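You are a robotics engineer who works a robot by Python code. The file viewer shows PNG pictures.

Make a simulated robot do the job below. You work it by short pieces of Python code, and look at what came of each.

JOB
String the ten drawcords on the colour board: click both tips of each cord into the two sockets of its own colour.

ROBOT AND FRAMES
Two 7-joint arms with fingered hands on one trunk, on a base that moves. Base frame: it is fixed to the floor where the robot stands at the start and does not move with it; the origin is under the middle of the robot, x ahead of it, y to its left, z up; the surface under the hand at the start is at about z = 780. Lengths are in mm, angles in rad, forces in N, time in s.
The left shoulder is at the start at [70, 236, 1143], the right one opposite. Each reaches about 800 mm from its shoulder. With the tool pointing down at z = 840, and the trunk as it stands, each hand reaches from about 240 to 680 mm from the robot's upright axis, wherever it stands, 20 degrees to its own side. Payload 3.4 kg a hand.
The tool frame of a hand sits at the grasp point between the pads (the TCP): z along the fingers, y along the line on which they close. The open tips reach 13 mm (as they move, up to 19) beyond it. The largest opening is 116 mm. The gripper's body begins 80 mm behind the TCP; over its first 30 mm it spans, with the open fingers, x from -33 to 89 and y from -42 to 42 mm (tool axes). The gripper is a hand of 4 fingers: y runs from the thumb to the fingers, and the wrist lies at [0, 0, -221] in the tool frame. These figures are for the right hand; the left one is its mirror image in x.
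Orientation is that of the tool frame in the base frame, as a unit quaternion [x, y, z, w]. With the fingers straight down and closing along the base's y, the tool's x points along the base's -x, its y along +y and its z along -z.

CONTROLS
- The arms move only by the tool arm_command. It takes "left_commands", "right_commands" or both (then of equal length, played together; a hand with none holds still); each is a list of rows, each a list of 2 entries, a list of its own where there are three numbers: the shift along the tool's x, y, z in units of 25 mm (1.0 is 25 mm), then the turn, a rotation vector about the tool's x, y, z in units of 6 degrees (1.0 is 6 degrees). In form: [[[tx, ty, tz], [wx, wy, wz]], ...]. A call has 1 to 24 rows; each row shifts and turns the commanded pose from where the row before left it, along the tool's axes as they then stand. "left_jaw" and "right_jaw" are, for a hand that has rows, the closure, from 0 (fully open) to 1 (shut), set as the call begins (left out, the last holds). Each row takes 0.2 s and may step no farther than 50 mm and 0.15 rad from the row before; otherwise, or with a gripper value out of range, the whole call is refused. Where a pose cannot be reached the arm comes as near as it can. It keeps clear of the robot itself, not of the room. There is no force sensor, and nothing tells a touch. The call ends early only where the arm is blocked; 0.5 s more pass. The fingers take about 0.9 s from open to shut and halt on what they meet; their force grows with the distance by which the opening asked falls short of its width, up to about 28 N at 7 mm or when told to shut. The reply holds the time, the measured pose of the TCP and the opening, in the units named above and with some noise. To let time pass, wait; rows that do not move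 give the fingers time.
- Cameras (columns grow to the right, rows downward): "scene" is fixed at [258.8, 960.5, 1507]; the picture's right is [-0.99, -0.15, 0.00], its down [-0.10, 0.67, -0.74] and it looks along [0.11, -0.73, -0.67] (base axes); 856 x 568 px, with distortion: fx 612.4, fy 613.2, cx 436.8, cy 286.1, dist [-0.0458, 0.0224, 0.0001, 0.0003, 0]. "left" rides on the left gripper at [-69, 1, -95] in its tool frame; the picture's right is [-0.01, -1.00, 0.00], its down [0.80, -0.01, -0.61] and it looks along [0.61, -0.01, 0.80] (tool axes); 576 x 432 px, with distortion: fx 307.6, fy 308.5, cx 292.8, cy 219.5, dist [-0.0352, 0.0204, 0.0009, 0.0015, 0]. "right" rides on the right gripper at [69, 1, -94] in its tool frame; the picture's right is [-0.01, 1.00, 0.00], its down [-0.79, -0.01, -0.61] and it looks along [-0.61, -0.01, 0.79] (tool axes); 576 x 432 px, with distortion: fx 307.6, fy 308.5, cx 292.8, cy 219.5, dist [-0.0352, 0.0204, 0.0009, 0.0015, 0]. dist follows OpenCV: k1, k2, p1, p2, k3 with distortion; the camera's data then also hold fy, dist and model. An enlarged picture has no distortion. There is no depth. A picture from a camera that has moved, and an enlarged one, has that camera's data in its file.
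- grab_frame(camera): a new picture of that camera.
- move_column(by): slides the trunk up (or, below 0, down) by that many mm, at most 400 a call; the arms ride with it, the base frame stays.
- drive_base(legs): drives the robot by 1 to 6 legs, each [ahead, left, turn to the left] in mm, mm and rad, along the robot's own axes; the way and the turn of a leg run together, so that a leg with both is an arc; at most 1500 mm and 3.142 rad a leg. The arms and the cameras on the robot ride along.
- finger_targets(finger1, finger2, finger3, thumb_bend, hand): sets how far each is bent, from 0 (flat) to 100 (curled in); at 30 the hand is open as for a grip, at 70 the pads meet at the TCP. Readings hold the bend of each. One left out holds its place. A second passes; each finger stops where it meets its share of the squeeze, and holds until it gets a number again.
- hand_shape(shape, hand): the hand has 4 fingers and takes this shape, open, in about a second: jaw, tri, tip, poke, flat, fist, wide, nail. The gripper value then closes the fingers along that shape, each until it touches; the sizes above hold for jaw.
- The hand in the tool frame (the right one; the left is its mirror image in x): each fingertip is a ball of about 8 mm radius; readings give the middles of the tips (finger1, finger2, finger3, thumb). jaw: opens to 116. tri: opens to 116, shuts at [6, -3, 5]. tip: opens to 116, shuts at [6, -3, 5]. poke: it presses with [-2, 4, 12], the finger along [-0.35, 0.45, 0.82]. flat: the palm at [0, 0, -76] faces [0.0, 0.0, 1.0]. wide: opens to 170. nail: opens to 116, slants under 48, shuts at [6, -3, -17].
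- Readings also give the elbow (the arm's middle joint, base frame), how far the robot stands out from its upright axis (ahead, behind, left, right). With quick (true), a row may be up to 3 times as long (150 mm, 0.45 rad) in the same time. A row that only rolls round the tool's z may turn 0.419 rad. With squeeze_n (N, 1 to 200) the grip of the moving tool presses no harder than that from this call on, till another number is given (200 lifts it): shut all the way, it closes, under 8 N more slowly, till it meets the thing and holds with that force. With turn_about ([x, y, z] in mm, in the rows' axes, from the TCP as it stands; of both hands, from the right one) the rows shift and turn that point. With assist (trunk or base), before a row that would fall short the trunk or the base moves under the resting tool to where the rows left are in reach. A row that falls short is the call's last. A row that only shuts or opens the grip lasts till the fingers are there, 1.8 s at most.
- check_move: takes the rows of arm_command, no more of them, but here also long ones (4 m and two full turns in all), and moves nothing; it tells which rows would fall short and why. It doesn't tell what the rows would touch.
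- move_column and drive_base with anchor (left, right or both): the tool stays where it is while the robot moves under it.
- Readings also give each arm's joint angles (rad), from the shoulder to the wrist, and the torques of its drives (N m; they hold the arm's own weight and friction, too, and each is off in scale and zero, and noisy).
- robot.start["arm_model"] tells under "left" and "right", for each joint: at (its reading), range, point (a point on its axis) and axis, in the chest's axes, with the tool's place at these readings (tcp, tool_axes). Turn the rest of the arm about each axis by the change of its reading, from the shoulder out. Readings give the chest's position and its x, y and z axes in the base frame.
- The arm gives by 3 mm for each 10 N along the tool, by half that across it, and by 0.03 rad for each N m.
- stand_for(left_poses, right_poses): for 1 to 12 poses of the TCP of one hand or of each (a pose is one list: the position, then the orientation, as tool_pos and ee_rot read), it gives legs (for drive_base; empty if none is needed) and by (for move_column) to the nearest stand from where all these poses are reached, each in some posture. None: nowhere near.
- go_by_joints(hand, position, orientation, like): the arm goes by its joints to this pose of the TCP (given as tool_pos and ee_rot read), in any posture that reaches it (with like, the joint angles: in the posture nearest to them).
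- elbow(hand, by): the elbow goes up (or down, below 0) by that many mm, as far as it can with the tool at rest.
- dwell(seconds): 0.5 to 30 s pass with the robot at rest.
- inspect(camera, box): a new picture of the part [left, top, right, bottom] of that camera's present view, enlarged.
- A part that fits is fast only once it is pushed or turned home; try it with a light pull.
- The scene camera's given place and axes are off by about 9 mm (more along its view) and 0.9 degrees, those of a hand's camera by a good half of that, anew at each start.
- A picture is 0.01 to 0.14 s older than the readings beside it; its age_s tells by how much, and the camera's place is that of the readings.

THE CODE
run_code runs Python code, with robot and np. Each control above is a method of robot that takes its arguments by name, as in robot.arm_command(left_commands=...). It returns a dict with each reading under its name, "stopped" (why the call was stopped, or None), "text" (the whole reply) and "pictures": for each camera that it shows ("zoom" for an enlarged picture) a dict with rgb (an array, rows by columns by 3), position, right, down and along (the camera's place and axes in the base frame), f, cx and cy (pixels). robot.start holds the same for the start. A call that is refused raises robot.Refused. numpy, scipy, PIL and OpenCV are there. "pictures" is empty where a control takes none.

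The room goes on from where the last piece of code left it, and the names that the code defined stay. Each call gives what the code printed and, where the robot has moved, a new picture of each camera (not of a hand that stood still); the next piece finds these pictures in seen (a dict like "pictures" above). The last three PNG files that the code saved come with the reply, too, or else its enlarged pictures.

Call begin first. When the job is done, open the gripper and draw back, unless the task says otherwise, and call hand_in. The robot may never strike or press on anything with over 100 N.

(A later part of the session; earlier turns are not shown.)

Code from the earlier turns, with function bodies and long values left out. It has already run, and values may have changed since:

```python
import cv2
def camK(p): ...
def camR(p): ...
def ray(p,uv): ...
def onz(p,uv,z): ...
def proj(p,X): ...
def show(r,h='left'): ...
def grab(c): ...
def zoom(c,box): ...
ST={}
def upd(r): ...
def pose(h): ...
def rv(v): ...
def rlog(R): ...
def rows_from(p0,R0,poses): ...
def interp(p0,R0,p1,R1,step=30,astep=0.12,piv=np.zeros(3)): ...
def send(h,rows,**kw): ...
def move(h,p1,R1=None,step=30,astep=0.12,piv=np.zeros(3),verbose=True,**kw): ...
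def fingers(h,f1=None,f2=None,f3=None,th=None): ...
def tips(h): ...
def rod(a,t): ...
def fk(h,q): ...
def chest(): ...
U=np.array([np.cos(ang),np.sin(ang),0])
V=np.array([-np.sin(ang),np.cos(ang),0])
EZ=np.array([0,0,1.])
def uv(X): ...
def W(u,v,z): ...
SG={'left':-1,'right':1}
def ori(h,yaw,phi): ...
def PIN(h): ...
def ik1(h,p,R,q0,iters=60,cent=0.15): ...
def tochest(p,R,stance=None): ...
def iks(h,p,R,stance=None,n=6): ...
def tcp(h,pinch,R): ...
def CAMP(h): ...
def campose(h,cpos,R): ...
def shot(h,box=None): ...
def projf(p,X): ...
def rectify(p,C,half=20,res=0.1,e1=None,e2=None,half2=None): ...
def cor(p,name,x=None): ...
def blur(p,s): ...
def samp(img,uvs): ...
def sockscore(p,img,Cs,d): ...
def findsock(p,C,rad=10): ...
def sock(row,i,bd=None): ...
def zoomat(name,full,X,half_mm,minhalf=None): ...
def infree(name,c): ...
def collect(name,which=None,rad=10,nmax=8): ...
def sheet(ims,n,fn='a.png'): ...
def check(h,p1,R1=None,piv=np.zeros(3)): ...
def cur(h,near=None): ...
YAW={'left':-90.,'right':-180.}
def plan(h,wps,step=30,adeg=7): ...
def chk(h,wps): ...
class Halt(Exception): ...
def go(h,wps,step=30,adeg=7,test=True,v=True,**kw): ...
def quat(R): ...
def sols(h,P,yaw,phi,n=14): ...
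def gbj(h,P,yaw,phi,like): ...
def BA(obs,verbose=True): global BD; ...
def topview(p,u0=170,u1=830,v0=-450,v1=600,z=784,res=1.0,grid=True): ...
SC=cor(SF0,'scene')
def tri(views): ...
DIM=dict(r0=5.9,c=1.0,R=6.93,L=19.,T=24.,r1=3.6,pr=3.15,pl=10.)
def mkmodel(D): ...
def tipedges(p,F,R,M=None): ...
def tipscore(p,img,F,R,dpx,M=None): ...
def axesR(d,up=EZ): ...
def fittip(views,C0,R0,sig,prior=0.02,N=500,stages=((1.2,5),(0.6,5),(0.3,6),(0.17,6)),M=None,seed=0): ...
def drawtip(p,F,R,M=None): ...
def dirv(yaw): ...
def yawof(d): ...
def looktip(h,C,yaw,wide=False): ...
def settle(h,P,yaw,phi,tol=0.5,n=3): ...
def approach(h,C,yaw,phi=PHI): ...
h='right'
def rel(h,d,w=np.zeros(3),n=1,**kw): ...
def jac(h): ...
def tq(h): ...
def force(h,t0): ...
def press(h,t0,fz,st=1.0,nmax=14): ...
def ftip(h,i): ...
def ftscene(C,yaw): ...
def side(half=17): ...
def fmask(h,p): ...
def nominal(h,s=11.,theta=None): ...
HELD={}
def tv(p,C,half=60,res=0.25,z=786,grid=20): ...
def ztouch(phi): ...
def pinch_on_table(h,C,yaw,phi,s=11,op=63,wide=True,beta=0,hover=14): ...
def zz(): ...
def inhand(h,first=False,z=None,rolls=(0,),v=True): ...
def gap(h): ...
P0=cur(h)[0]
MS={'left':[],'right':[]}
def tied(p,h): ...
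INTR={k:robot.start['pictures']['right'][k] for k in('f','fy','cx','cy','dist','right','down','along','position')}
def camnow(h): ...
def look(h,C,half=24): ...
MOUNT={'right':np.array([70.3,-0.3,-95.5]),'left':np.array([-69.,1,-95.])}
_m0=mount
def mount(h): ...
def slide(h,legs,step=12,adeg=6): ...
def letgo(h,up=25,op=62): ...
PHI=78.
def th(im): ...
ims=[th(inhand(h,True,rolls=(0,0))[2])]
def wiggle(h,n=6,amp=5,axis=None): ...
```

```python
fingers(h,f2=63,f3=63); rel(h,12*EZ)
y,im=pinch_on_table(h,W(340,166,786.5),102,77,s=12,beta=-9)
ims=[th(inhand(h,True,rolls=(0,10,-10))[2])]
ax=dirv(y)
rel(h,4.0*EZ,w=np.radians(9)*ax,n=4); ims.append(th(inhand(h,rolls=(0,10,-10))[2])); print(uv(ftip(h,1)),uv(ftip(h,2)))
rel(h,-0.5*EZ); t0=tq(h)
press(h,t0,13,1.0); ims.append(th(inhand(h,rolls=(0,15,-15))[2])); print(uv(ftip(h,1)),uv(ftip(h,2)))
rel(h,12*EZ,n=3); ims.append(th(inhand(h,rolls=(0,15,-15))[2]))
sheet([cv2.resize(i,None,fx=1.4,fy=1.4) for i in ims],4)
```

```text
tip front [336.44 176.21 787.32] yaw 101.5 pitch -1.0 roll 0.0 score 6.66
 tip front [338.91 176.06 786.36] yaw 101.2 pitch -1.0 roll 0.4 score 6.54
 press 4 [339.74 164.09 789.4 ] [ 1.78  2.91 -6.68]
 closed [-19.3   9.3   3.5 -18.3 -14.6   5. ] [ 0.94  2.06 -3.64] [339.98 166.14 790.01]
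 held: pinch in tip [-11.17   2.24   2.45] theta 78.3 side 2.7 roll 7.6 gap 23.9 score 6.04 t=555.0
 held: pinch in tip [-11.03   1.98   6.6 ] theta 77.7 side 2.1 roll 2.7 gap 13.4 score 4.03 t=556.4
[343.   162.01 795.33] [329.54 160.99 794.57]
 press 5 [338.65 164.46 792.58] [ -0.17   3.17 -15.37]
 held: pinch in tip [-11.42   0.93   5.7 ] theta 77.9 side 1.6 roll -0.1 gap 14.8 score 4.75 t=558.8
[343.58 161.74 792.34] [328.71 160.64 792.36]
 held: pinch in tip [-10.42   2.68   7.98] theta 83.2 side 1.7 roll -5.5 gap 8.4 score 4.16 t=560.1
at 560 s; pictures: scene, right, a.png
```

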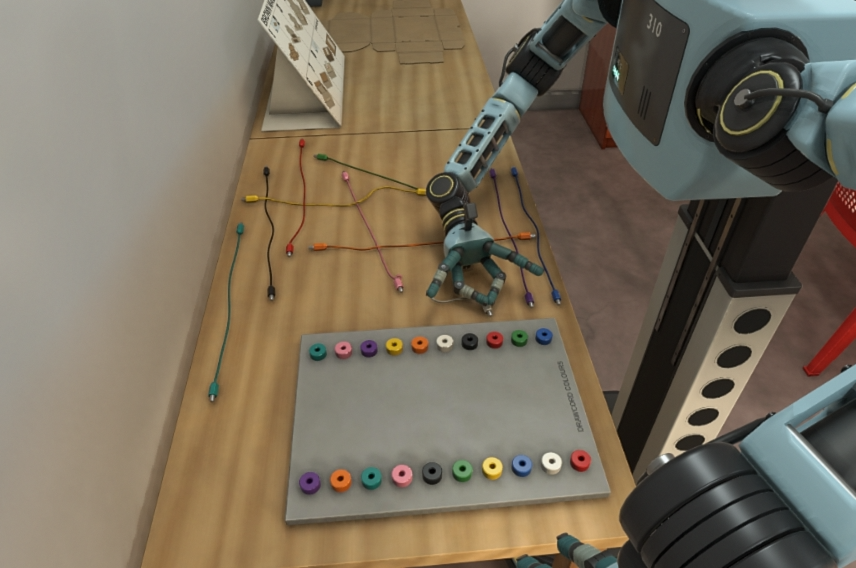

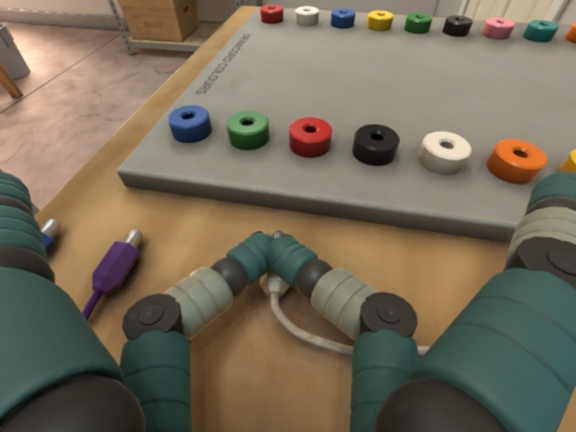

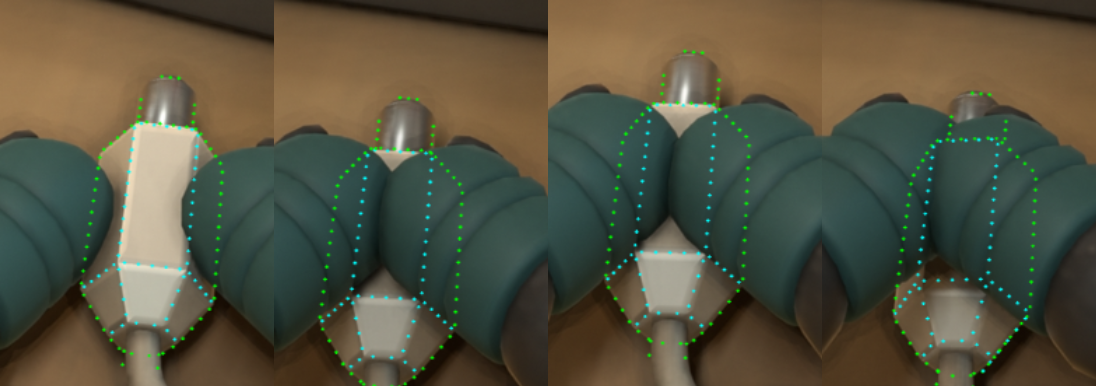

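```python
ims=[]; C=W(340,165,786.5); y=101
for ph in (75,79,83):
    PHI=ph
    fingers(h,f2=63,f3=63); go(h,[(C+16*EZ,y,ph)],v=False)
    y,im=pinch_on_table(h,C,y,ph,s=12,wide=(ph==75))
    F,Rw,im=inhand(h,True,rolls=(0,0)); rel(h,-0.5*EZ); t0=tq(h)
    press(h,t0,12,1.0); F,Rw,im=inhand(h); ims.append(th(im)); C=F-10*Rw[:,0]
    rel(h,4*EZ)
sheet(ims,3)
```

```text
tip front [336.1  172.02 787.49] yaw 100.0 pitch -0.4 roll 0.2 score 6.35
 tip front [334.28 172.08 786.86] yaw 100.3 pitch -1.5 roll 0.0 score 6.49
 press 4 [338.74 161.34 786.38] [-0.17 -0.88 -8.44]
 closed [-19.2   9.6   4.2 -19.7 -14.2   4.6] [-0.22 -0.92 -1.32] [338.82 161.59 787.08]
 held: pinch in tip [-12.21   1.66   0.56] theta 75.1 side 1.7 roll -0.4 gap 23.8 score 6.32 t=567.9
 press 4 [339.85 162.15 786.38] [  1.86   2.07 -14.49]
 held: pinch in tip [-12.86   1.39   0.09] theta 75.2 side 1.9 roll -0.1 gap 23.8 score 6.43 t=569.8
 tip front [338.87 174.83 786.7 ] yaw 100.6 pitch -0.2 roll -0.0 score 6.68
 tip front [339.7  172.41 786.02] yaw 100.7 pitch -0.7 roll 0.1 score 6.65
 press 5 [341.8  161.45 785.8 ] [ 0.41  0.36 -8.07]
 closed [-19.7  15.5   5.  -19.3 -10.2   3.1] [ 0.81 -1.64 -0.66] [341.14 160.56 786.8 ]
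 held: pinch in tip [-11.57   0.49  -0.53] theta 80.3 side -6.3 roll 1.2 gap 25.7 score 6.25 t=579.6
 press 4 [342.5  160.79 785.9 ] [ -1.28  -0.05 -13.29]
 held: pinch in tip [-11.66   0.66  -1.09] theta 80.3 side -6.7 roll 0.1 gap 25.7 score 6.46 t=581.6
 tip front [340.33 172.65 786.51] yaw 108.0 pitch -0.2 roll -0.0 score 6.57
 tip front [340.05 172.48 786.16] yaw 108.1 pitch -0.6 roll 0.2 score 6.35
 press 4 [345.96 160.35 785.59] [-0.7   0.19 -8.11]
 closed [-18.6  13.2   3.7 -18.2 -12.8   2.9] [-1.04 -0.76 -2.66] [345.45 160.37 786.39]
 held: pinch in tip [-13.37   0.79   1.07] theta 83.0 side -2.5 roll 0.0 gap 26.0 score 6.52 t=591.0
 press 4 [345.14 160.63 785.49] [  0.26   1.33 -13.68]
 held: pinch in tip [-13.63   0.63   0.43] theta 82.9 side -2.5 roll 0.4 gap 26.0 score 6.40 t=592.8
at 593 s; pictures: scene, right, a.png
```

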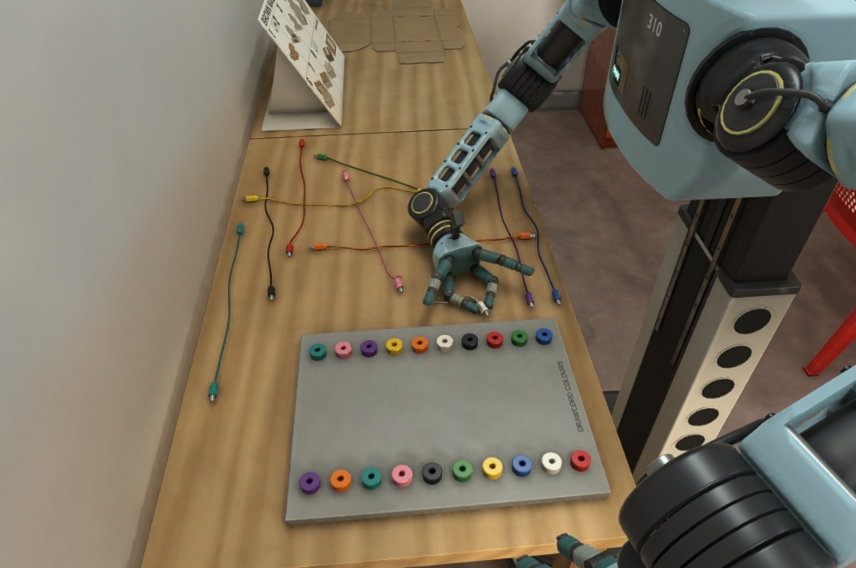

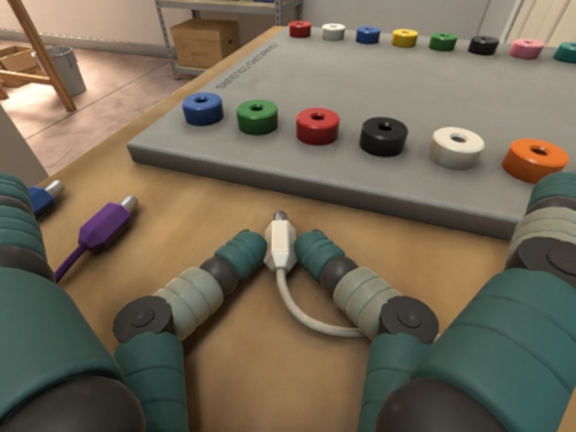

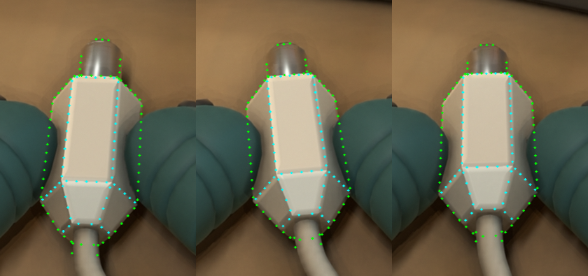

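```python
def pc(h):
    T=tips(h); c=(T[1]+T[2])/2; c[0]=-SG[h]*19.; return c
_src=inhand
def inhand(h,first=False,z=None,rolls=(0,),v=True):
    F,Rw,im=_src(h,first,z,rolls,False); Ft,Rt=HELD[h]; o=Rt.T@(pc(h)-Ft)
    t=(pc(h)-Ft)-Rt[:,0]*o[0]; up=np.cross(Rt[:,0],np.array([0,1.,0])); up*=np.sign(up[0]*SG[h])
    HINFO.update(s=o[0],t=t@up,theta=np.degrees(np.arctan2(Rt[2,0],SG[h]*Rt[0,0])),side=np.degrees(np.arcsin(Rt[1,0])),roll=np.degrees(np.arcsin(Rt[1,2])),gap=gap(h))
    if v: print(' held:',' '.join('%s %.1f'%kv for kv in HINFO.items()),'clock',ST['clock'])
    return F,Rw,im
HINFO={}
SK=sock('A',5); ims=[]
rel(h,12*EZ,n=3); ims.append(th(inhand(h)[2]))
go(h,[(W(380,200,845),108,42)],adeg=2,step=6); ims.append(th(inhand(h)[2]))
go(h,[(SK+38*EZ,108,-7)],adeg=2,step=6); ims.append(th(inhand(h)[2]))
z=look(h,SK+12*EZ,30); zs=zoomat('scene',SC,SK+12*EZ,30,25)
sheet(ims,3,'b.png'); sheet([z['rgb'],zs['rgb'][66:501,140:716]],2)
```

```text
held: s -13.8 t 0.5 theta 83.3 side -2.3 roll 0.3 gap 26.7 clock 594.3
right pinch [380.9  199.71 845.46] err [ 0.9  -0.29  0.46] yaw 108.0 phi 41.9 q [ 0.88  0.64 -1.51  1.86  1.49 -0.84  0.69] elb [ 308. -203. 1096.]
 held: s -13.9 t 0.6 theta 84.1 side -2.0 roll 0.2 gap 25.6 clock 598.9
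right pinch [415.11 249.34 845.11] err [-0.76  1.34  1.12] yaw 108.3 phi -7.2 q [ 1.17 -0.12 -1.75  1.38  1.15 -1.5   1.25] elb [ 370.   -5. 1135.]
 held: s -12.7 t 0.2 theta 80.8 side -1.2 roll 2.7 gap 27.7 clock 605.0
at 606 s; pictures: scene, right, b.png, a.png
```

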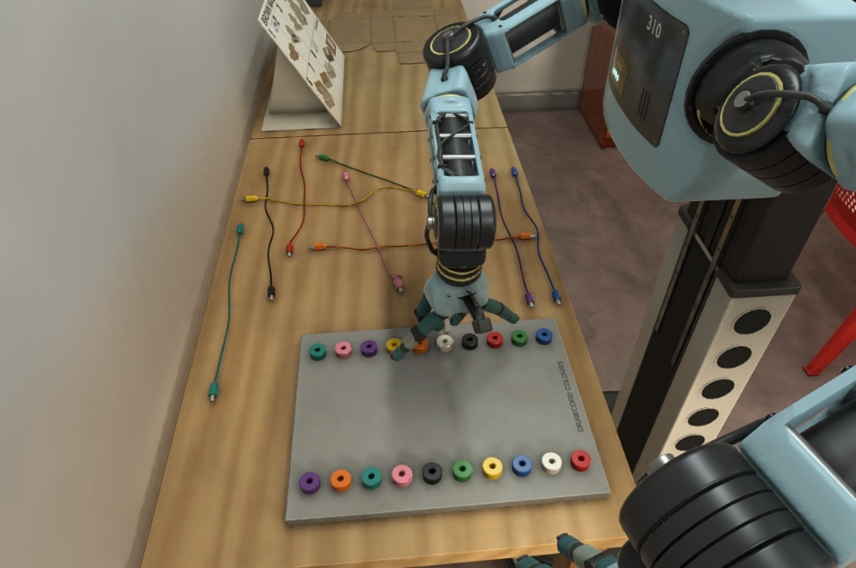

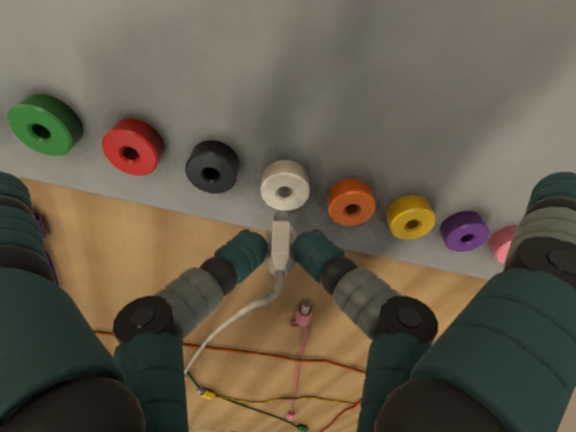

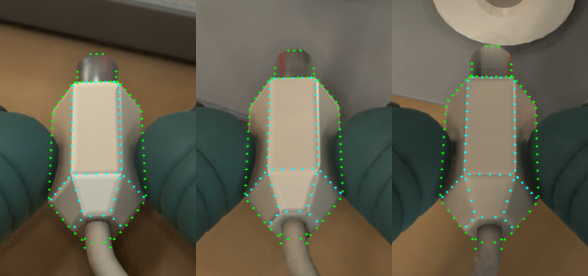

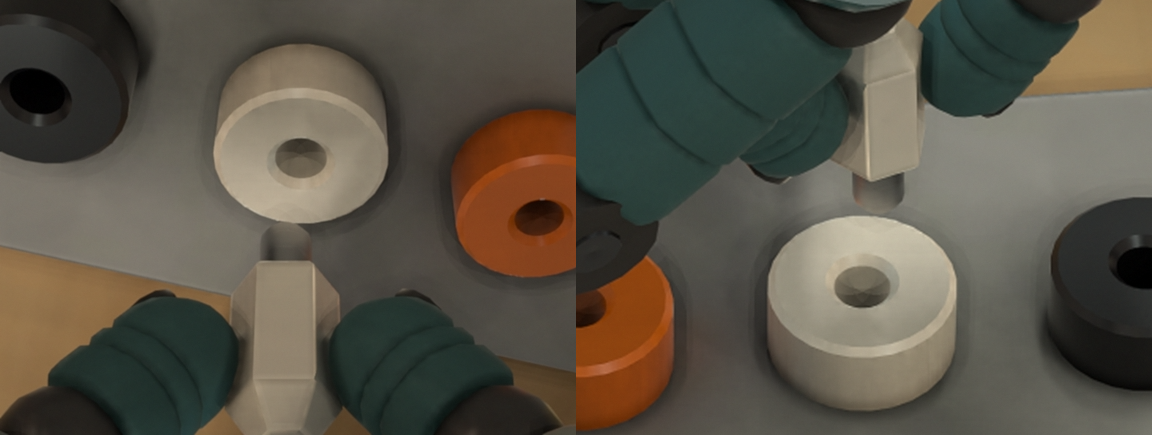

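```python
def sockpts(p,C):
    t=np.linspace(0,2*np.pi,60,endpoint=False); e=np.stack([np.cos(t),np.sin(t),0*t],1); tn=np.stack([-np.sin(t),np.cos(t),0*t],1)
    a=p['position']-C; el=np.arcsin(a[2]/np.linalg.norm(a)); a[2]=0; a/=np.linalg.norm(a); c=e@a
    P=[];T=[];w=[]
    def add(m,r,dz,ww): P.append(e[m]*r+dz*EZ); T.append(tn[m]); w.append(np.full(m.sum(),ww))
    al=np.ones(60,bool); half=al&(np.arange(60)%2==0)
    add(half,5.0,0,1.0); add(al,12,0,1.0); add((c>-0.6),13,-1,0.8); add(c>0.1,13,-14,0.6); add(half&(c<0.2),3.6,-1.8,0.8)
    s=np.cross(EZ,a); k=13/np.linalg.norm((p['position']-C)[:2]); 
    for sg in(1,-1):
        zz_=np.arange(-13,-1,1.3); P.append(13*(sg*s*np.sqrt(1-k*k)+a*k)+zz_[:,None]*EZ); T.append(np.tile(EZ,(len(zz_),1))); w.append(np.full(len(zz_),1.0))
    return np.vstack(P),np.vstack(T),np.concatenate(w)
def findsock3(p,C0,sig=(2.5,2.5,2.0),mask=None,N=400):
    Pm,Tm,w0=sockpts(p,C0.copy()); rg=np.random.default_rng(1); mu=np.zeros(3); sig=np.array(sig); cov=np.diag(sig**2)
    ppm=p['f']/np.linalg.norm(C0-p['position'])
    for d,its in ((1.0,3),(0.5,4),(0.2,6)):
        dp=max(d*ppm,0.9); img=blur(p,max(0.5,dp*0.6)); cov=cov+np.diag(np.minimum(sig,d)**2)
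        for it in range(its):
            x=rg.multivariate_normal(mu,cov,N); X=C0+x[:,None]+Pm
            a=projf(p,X); t=projf(p,X+Tm*.5)-a; t/=np.linalg.norm(t,axis=-1,keepdims=True); n=np.stack([-t[...,1],t[...,0]],-1)
            g=np.linalg.norm(samp(img,a+n*dp)-samp(img,a-n*dp),axis=-1)
            w=w0*(1 if mask is None else samp(mask,a)[...,0]>0.5)*np.ones(g.shape)
            sc=(w*np.sqrt(g+2)).sum(1)/(w.sum(1)+10)-0.01*((x/sig)**2).sum(1)
            o=np.argsort(-sc)[:N//12]; mu=x[o].mean(0); cov=0.7*np.cov(x[o].T)+0.3*cov
    return C0+mu,float(sc[o].mean()),Pm
def drawpts(im,p,X,col=(255,0,0)):
    for q in projf(p,X): cv2.circle(im,(int(round(q[0]*8)),int(round(q[1]*8))),8,col,-1,cv2.LINE_AA,3)
    return im
def tipmask(p,F,R,m):
    t=np.linspace(0,2*np.pi,12,endpoint=False); m=m.copy()
    for s0,s1,r in ((0,-24,7.4),(10.3,0,3.6)):
        X=np.array([F+R@np.array([s,r*np.cos(a),r*np.sin(a)]) for s in(s0,s1) for a in t])
        cv2.fillConvexPoly(m,cv2.convexHull(projf(p,X).astype(np.int32)),(0,0,0))
    return m
def measure(h,SK,v=True):
    P,R=pose(h); Ft,Rt=HELD[h]; Fw=P+R@Ft
    z=look(h,(Fw+SK)/2+3*EZ,max(25,(Fw[2]-SK[2])/2+17))
    F,Rw,im=inhand(h,z=z,v=v)
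    C,sc,Pm=findsock3(z,SK,mask=tipmask(z,F,Rw,z['mask']))
    E=F+10*Rw[:,0]
    if v: print(' socket off',uv(C-SK),'sc %.2f'%sc,'pin end - hole',uv(E-C),'axis',uv(Rw[:,0]))
    return E,C,Rw[:,0],drawpts(im,z,C+Pm)
E,C,ax,im=measure(h,SK)
go('left',[(W(400,560,1000),30,-5),(W(540,372,860),45,-30)])
zl=look('left',SK+12*EZ,30)
Cl,sc,Pm=findsock3(zl,SK); F,Rw=pose(h)[0]+pose(h)[1]@HELD[h][0],pose(h)[1]@HELD[h][1]
iml=drawpts(drawtip(zl,F+Cl-C,Rw),zl,Cl+Pm); print(uv(Cl-SK))
sheet([im,np.rot90(iml,2)],2)
```

```text
held: s -12.8 t 0.3 theta 80.2 side -1.3 roll 3.4 gap 27.7 clock 605.0
 socket off [1.28 0.13 0.18] sc 5.63 pin end - hole [-2.23  2.   16.94] axis [-0.04  0.04 -1.  ]
left pinch [539.68 373.61 860.79] err [-0.32  1.61  0.79] yaw 45.0 phi -30.3 q [ 0.88  0.47 -0.82  0.91 -1.82  1.74 -0.53] elb [ 334.  513. 1097.]
[0.61 0.23 2.3 ]
at 610 s; pictures: scene, left, a.png
```

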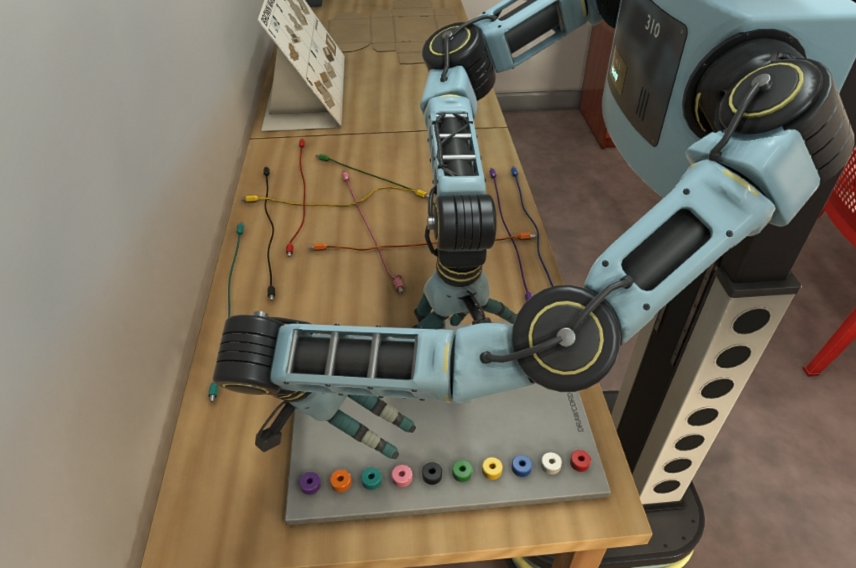

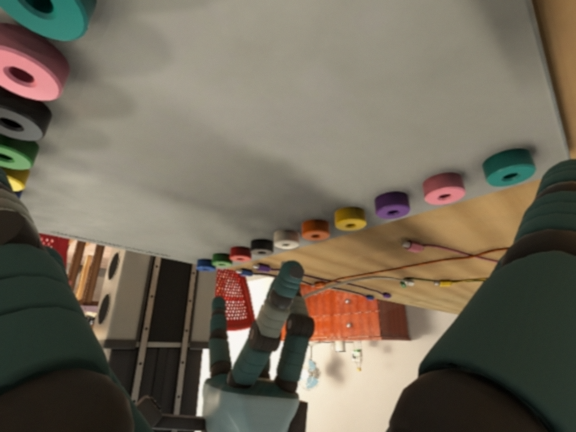

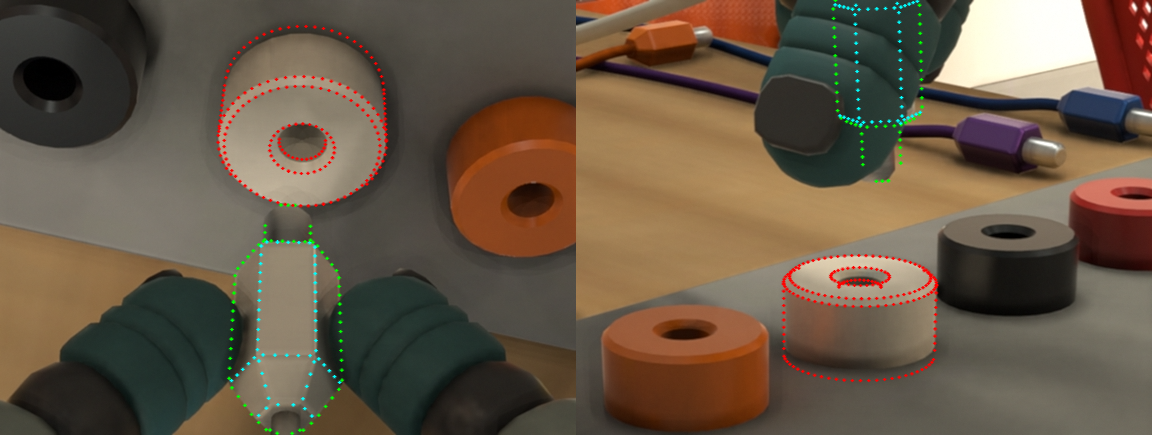

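```python
import inspect as _i
def sockpts(p,C):
    t=np.linspace(0,2*np.pi,60,endpoint=False); e=np.stack([np.cos(t),np.sin(t),0*t],1); tn=np.stack([-np.sin(t),np.cos(t),0*t],1)
    a=p['position']-C; a[2]=0; a/=np.linalg.norm(a); c=e@a
    P=[];T=[];w=[]
    def add(m,r,dz,ww): P.append(e[m]*r+dz*EZ); T.append(tn[m]); w.append(np.full(m.sum(),ww))
    al=np.ones(60,bool); half=al&(np.arange(60)%2==0)
    add(half,5.0,0,1.0); add(al,12,0,1.0); add((c>-0.6),13,-1,0.8); add(c>0.1,13,-12,0.5); add(half&(c<0.2),3.6,-1.8,0.8)
    s=np.cross(EZ,a); k=13/np.linalg.norm((p['position']-C)[:2]); 
    for sg in(1,-1):
        zz_=np.arange(-11,-1,1.2); P.append(13*(sg*s*np.sqrt(1-k*k)+a*k)+zz_[:,None]*EZ); T.append(np.tile(EZ,(len(zz_),1))); w.append(np.full(len(zz_),1.0))
    return np.vstack(P),np.vstack(T),np.concatenate(w)
def align(h,E,C,ax,hgt,tilt=0.7):
    w=np.cross(ax,-EZ)*tilt; Pn=cur(h)[0]
    E2=Pn+rv(w)@(E-Pn); d=C+hgt*EZ-E2
    rel(h,d,w=w,n=int(max(2,np.ceil(np.linalg.norm(d)/4),np.ceil(np.degrees(np.linalg.norm(w))/1.5))))
align(h,E,C,ax,4)
E,C,ax,im=measure(h,SK)
align(h,E,C,ax,2,0)
E,C,ax,im=measure(h,SK)
def lz(): return np.rot90(look('left',SK+8*EZ,22)['rgb'],2)[30:400,130:440]
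ims=[im[:400,130:440],lz()]; t0=tq(h)
sheet(ims,2)
```

```text
held: s -13.3 t 0.9 theta 80.1 side -1.0 roll 0.9 gap 26.3 clock 611.3
 socket off [ 2.56 -0.07  0.09] sc 6.32 pin end - hole [ 0.58 -0.38  3.69] axis [-0.01  0.02 -1.  ]
 held: s -13.3 t 0.9 theta 80.0 side -1.0 roll 0.8 gap 26.3 clock 611.9
 socket off [ 1.31 -0.81 -1.07] sc 6.16 pin end - hole [0.76 0.03 1.87] axis [-0.01  0.02 -1.  ]
at 612 s; pictures: scene, right, a.png
```

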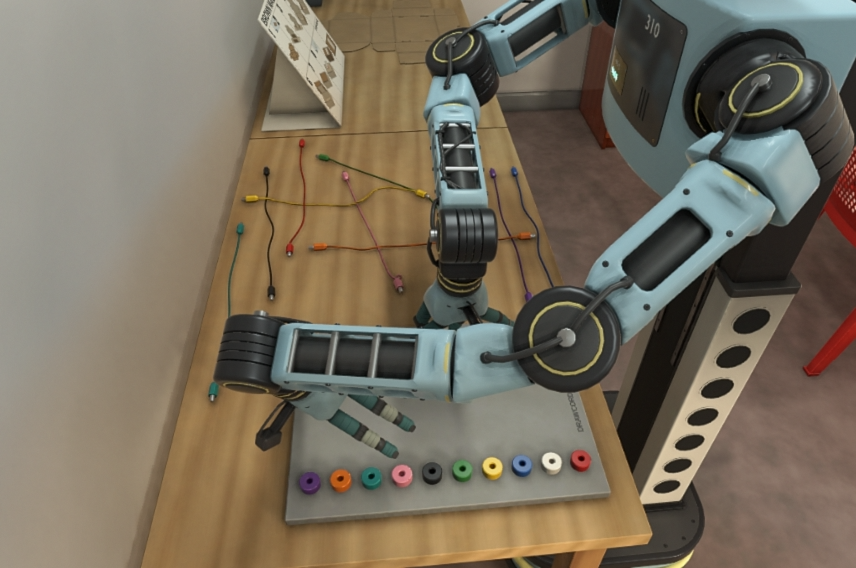

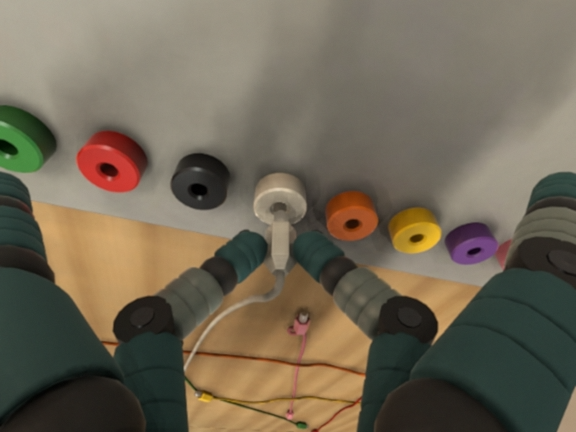

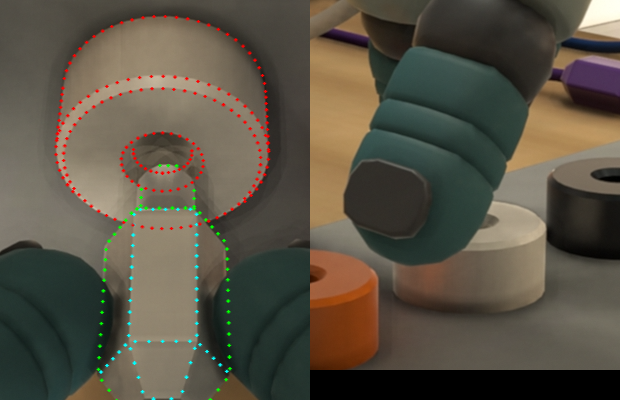

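```python
d=C-E; d[2]=0; rel(h,d-1*EZ); t0=tq(h); ims=[]
for i in range(10):
    rel(h,-1.5*EZ); f=force(h,t0)
    E,C,ax,im=measure(h,SK,v=False); ims.append(cv2.resize(im[:,140:440],(180,261)))
    print(i,'F',f,'pin',uv(E-C),' '.join('%s %.1f'%kv for kv in HINFO.items()))
    if f[2]<-9 or HINFO['s']>-10.5 or gap(h)<20: break
sheet(ims,5)
```

```text
0 F [ 0.44  0.87 -1.51] pin [-0.32  1.39  0.35] s -12.7 t 0.5 theta 78.7 side -0.1 roll 4.2 gap 26.3
1 F [ 0.45  0.88 -2.72] pin [-0.36  1.63 -0.09] s -12.5 t 0.5 theta 78.7 side -0.1 roll 3.3 gap 26.3
2 F [ 0.53  1.11 -2.98] pin [-0.46  1.63 -0.8 ] s -12.2 t 1.0 theta 77.8 side -0.2 roll 6.2 gap 25.7
3 F [ 0.53  0.95 -3.3 ] pin [ 0.06  1.12 -2.03] s -10.5 t 2.6 theta 74.8 side 1.4 roll 6.6 gap 25.7
4 F [ 0.65 -0.78 -1.44] pin [ 0.18  0.24 -1.11] s -8.5 t 4.6 theta 69.0 side 1.8 roll 6.0 gap 22.0
at 615 s; pictures: scene, right, a.png
```

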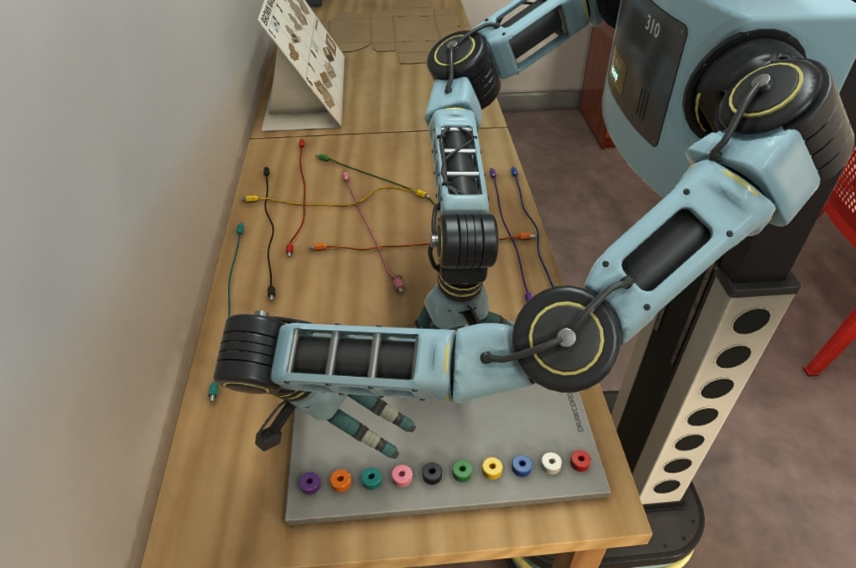

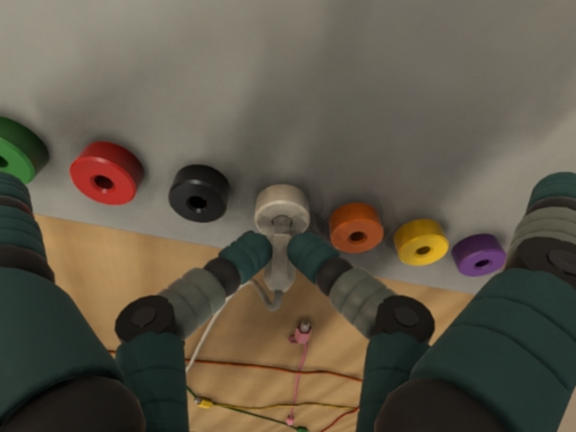

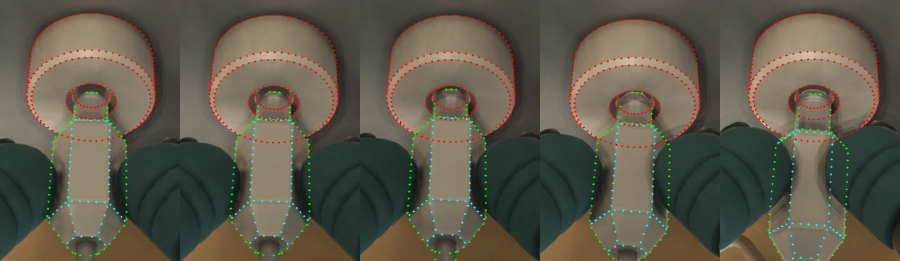

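```python
z=look(h,SK+4*EZ,12)
go('left',[(W(500,400,860),62,-30)])
zl=look('left',SK+10*EZ,18)
sheet([np.rot90(z['rgb'],2),np.rot90(zl['rgb'],2)],2)
```

```text
left pinch [498.68 398.53 858.64] err [-1.32 -1.47 -1.36] yaw 61.8 phi -30.1 q [ 0.59  0.75 -0.68  1.36 -1.71  1.61 -0.19] elb [ 262.  583. 1080.]
at 617 s; pictures: scene, left, a.png
```

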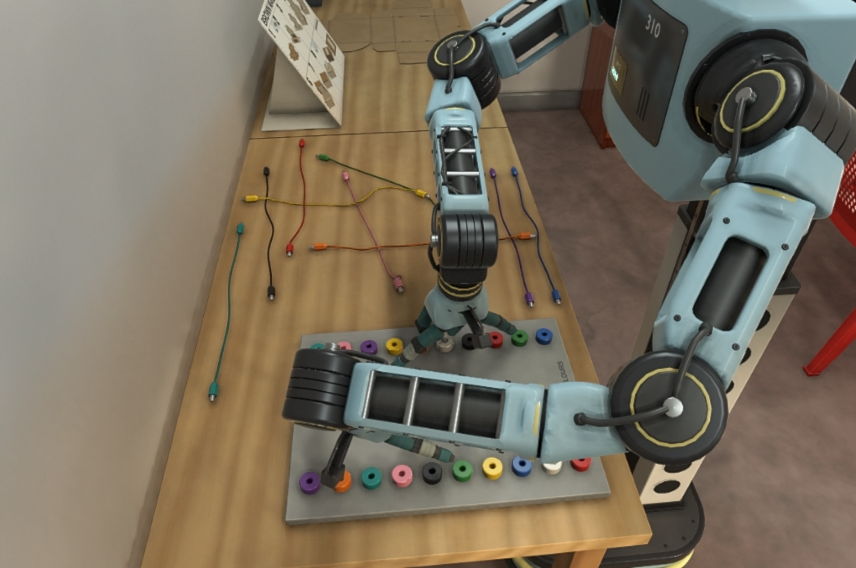

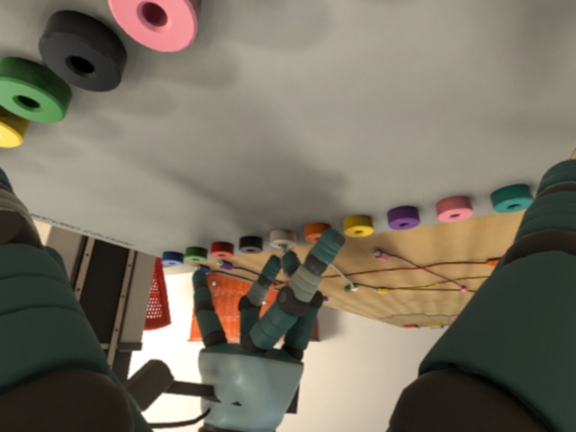

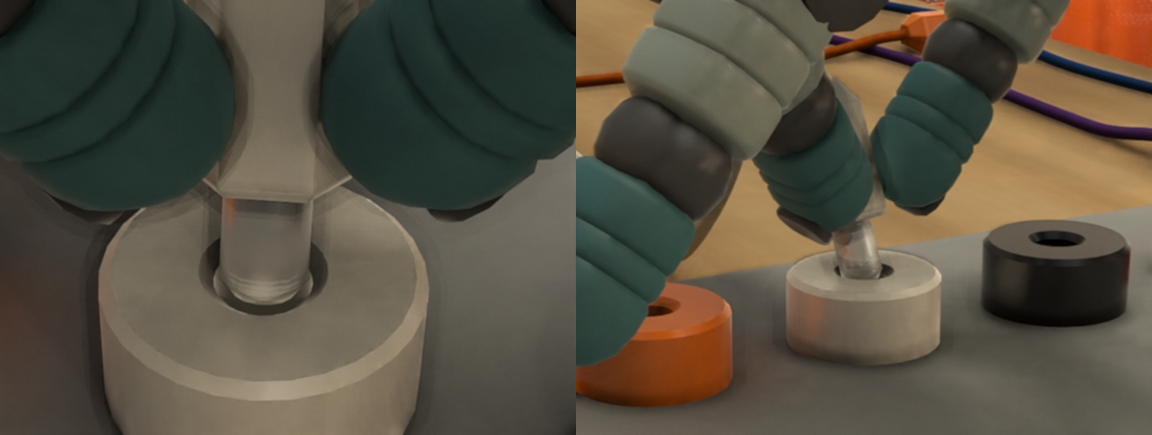

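```python
DIM['pr']=3.4; MOD=mkmodel(DIM)
def about(h,X,w,d=np.zeros(3),n=1):
    Pn=cur(h)[0]; rel(h,X+rv(w)@(Pn-X)-Pn+d,w=w,n=n)
E,C,ax,im=measure(h,SK)
about(h,E,np.cross(ax,-EZ),0.3*EZ,n=10)
E,C,ax,im=measure(h,SK)
def lz(): return np.rot90(look('left',SK+8*EZ,18)['rgb'],2)[30:400,130:440]
sheet([im[:400,130:440],lz()],2)
```

```text
held: s -8.2 t 5.8 theta 60.1 side 1.6 roll 5.3 gap 20.8 clock 617.1
 socket off [ 1.76  0.24 -2.02] sc 6.81 pin end - hole [-0.54  1.72 -0.53] axis [-0.08  0.35 -0.93]
 held: s -9.0 t 5.6 theta 60.8 side -6.1 roll 6.8 gap 12.5 clock 619.1
 socket off [ 1.37 -1.09 -0.69] sc 5.98 pin end - hole [-0.62  1.78 -1.31] axis [-0.16  0.11 -0.98]
at 619 s; pictures: scene, right, a.png
```

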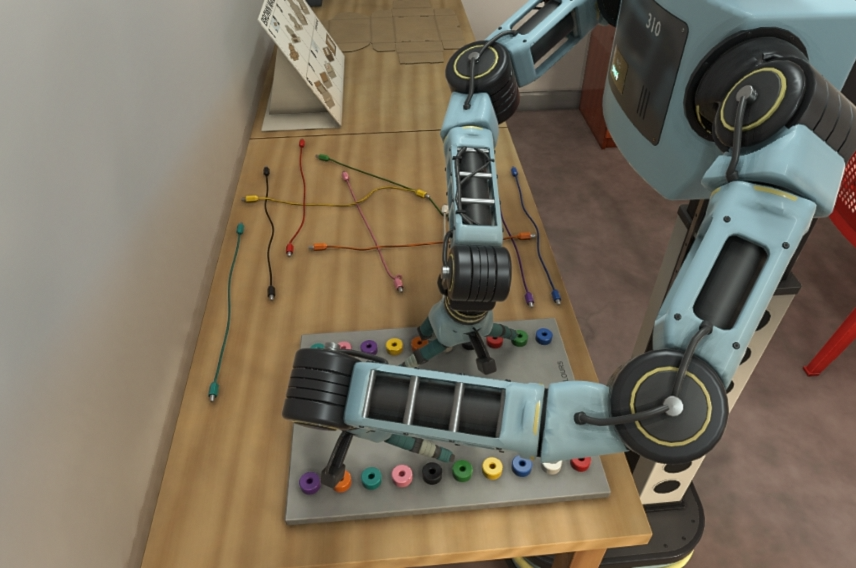

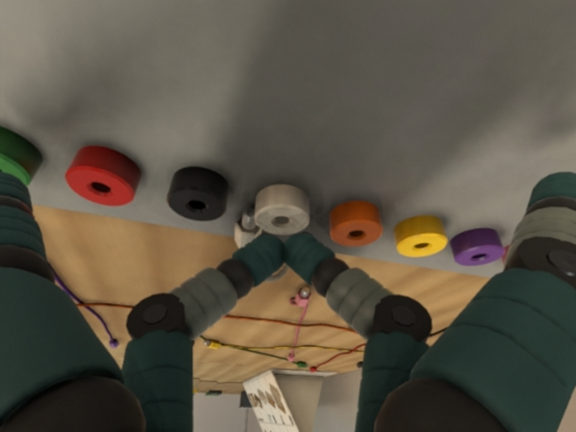

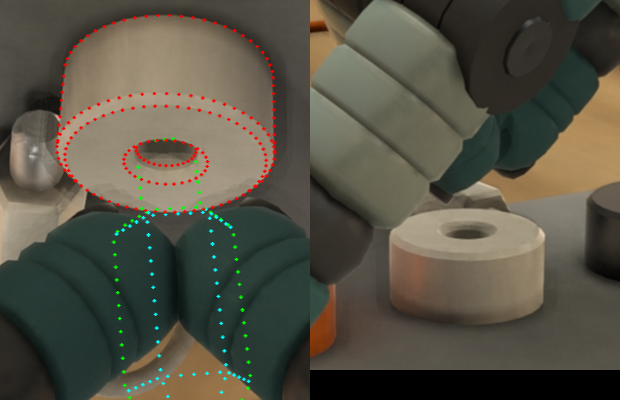

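```python
rel(h,30*EZ,n=3); fingers(h,f2=62,f3=62)
go('left',[(W(480,450,930),62,-20),(W(400,560,1000),40,-10),(W(330,760,1020),20,0)],v=False)
go(h,[(W(405,215,850),100,35)])
sheet([tv(look(h,W(405,205,795),70),W(405,205,795),60,0.3,z=798)],1)
```

```text
right pinch [404.51 214.15 849.26] err [-0.49 -0.85 -0.74] yaw 99.9 phi 34.8 q [ 0.96  0.55 -1.54  1.85  1.27 -0.89  1.04] elb [ 329. -183. 1103.]
at 627 s; pictures: scene, right, left, a.png
```

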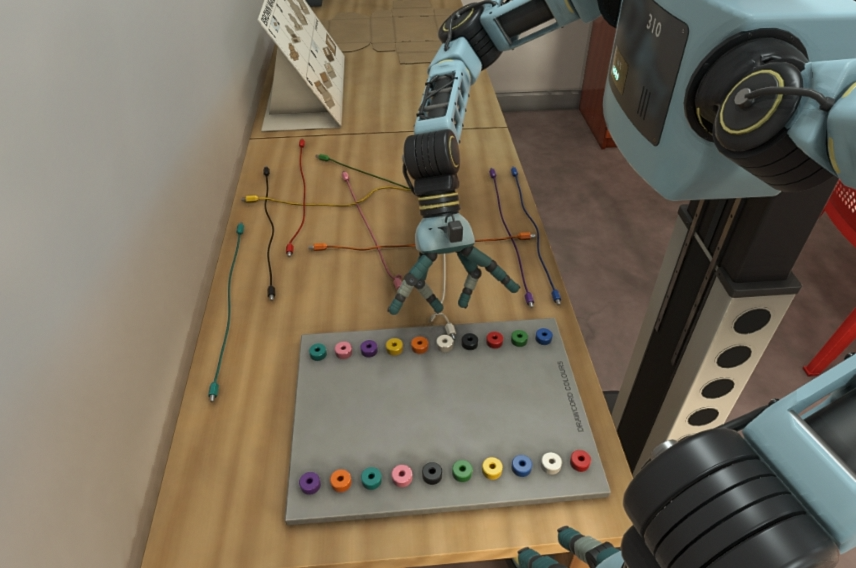

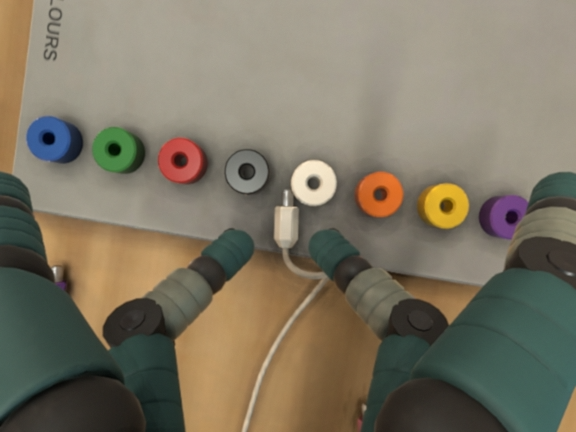

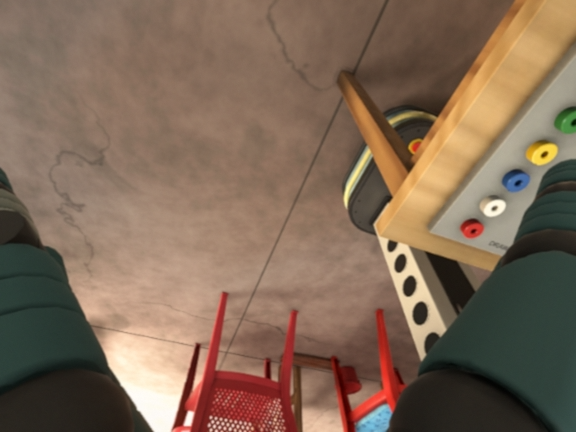

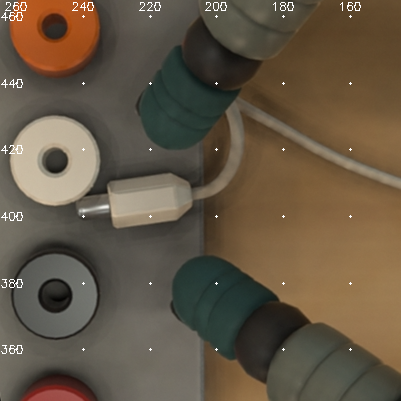

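```python
def pinch(h,C,yaw,phi,s=12,op=63,wide=True,beta=0,hover=14,z0=780.,seat=True):
    C=np.array(C,float); C[2]=z0+6.5
    Fg,Rg,y,im=looktip(h,C,yaw,wide)
    G=Fg-s*Rg[:,0]; G[2]=z0+6+hover
    fingers(h,f2=op,f3=op)
    go(h,[(G,y,phi)],step=15,v=False)
    if beta: rel(h,0*EZ,w=np.radians(beta)*Rg[:,0],n=2)
    Fg,Rg,y2,im=looktip(h,Fg-10*Rg[:,0],y)
    G=Fg-s*Rg[:,0]; P=cur(h)[0]; d=G-P; d[2]=max(ztouch(phi),786)-780+z0+2.5+abs(np.sin(np.radians(beta)))*18-P[2]
    rel(h,d,w=np.radians(y2-y)*EZ,n=2); YAW[h]=y2; t0=tq(h)
    f=press(h,t0,6,1.0); rel(h,(-f[2]/3.3-0.3)*EZ)
    fingers(h,f2=74,f3=74); print(' closed',tips(h)[1:3].ravel(),force(h,t0))
    if seat: rel(h,-0.5*EZ); f=press(h,t0,11,1.0); rel(h,(-f[2]/3.3-0.7)*EZ)
    return y2,im,t0
PHI=80.
go(h,[(W(405,212,835),98,PHI)])
y,im,t0=pinch(h,W(405,221,0),98,PHI,s=14,z0=794,op=64)
ims=[th(im),th(inhand(h,True,rolls=(0,0))[2])]
rel(h,6*EZ,n=2); rel(h,-45*V-30*U,n=9); rel(h,-12*EZ,n=3); ims.append(th(inhand(h)[2]))
print(uv(cur(h)[0]))
sheet(ims,3)
```

```text
right pinch [404.93 211.18 834.8 ] err [-0.07 -0.82 -0.2 ] yaw 98.2 phi 79.8 q [ 0.38  0.56 -1.06  1.44  2.27 -0.91 -0.32] elb [ 231. -191. 1019.]
 tip front [403.05 231.62 800.66] yaw 98.3 pitch -0.4 roll -0.1 score 6.26
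 tip front [403.79 231.24 801.51] yaw 98.1 pitch -0.9 roll -0.3 score 6.95
 press 4 [405.   219.27 800.22] [-1.08 -0.06 -7.23]
 closed [-19.5  13.8   4.7 -19.5 -12.    5. ] [-1.02 -1.26 -3.45]
 press 3 [404.85 219.14 800.22] [  0.3   -0.26 -13.2 ]
 held: s -12.8 t -0.7 theta 81.2 side -2.1 roll 0.1 gap 25.0 clock 638.0
 held: s -13.0 t -0.2 theta 80.9 side -1.7 roll 0.5 gap 25.0 clock 642.2
[375.67 173.77 793.61]
at 642 s; pictures: scene, right, a.png
```

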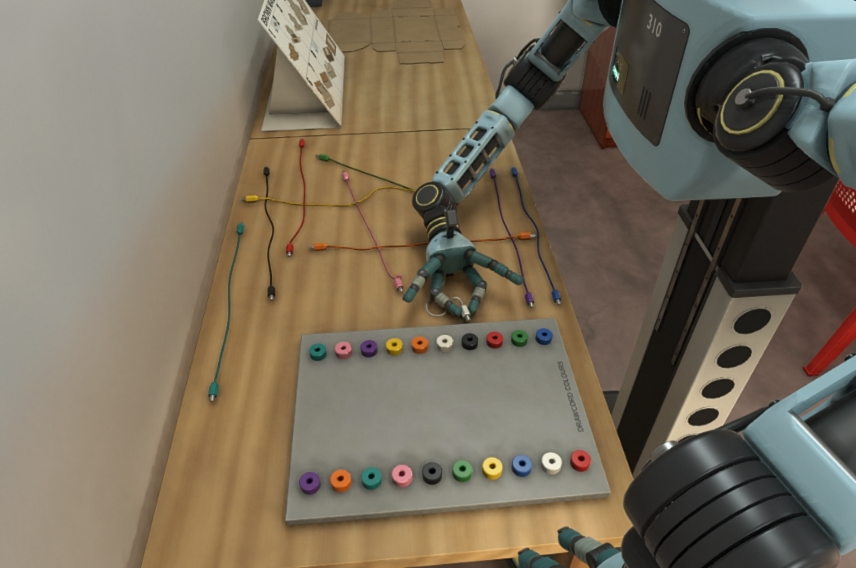

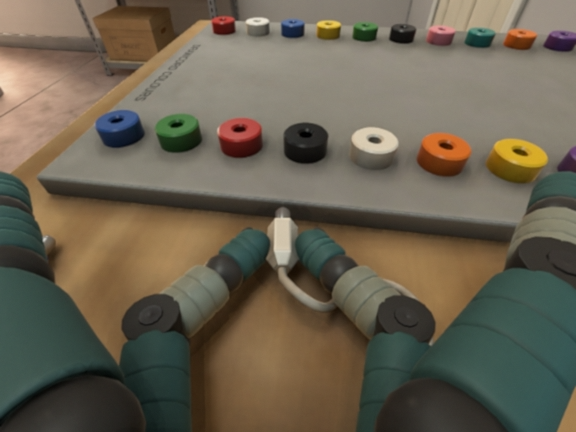

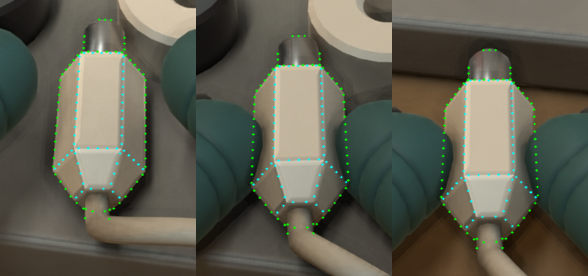

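```python
rel(h,-4*EZ,n=2); t0=tq(h); f=press(h,t0,5,1.0)
ax=dirv(y)
rel(h,0.6*EZ,w=np.radians(-3)*ax,n=3); rel(h,-0.5*EZ); print(force(h,t0))
ims=[th(inhand(h)[2])]
for k in range(4):
    wiggle(h,6,4); print(force(h,t0)); ims.append(th(inhand(h,rolls=(0,-12,12))[2]))
    if gap(h)<18 or abs(HINFO['roll'])>20: break
sheet(ims,5)
```

```text
press 5 [376.05 174.04 785.91] [-0.7   0.2  -7.25]
[ 0.19 -0.43 -5.  ]
 held: s -13.0 t -0.1 theta 80.9 side -1.5 roll 0.7 gap 25.0 clock 646.6
[ 0.25 -0.24 -6.27]
 held: s -13.0 t 0.0 theta 80.8 side -1.4 roll 1.9 gap 25.0 clock 651.8
[-0.17 -0.31 -7.96]
 held: s -12.9 t 0.1 theta 80.7 side -1.3 roll 3.0 gap 24.8 clock 656.9
[-0.62 -0.63 -7.47]
 held: s -13.0 t 0.1 theta 80.6 side -1.3 roll 3.1 gap 24.8 clock 662.0
[-0.18  0.55 -7.67]
 held: s -12.8 t 0.2 theta 80.7 side -1.1 roll 3.7 gap 24.8 clock 667.3
at 667 s; pictures: scene, right, a.png
```

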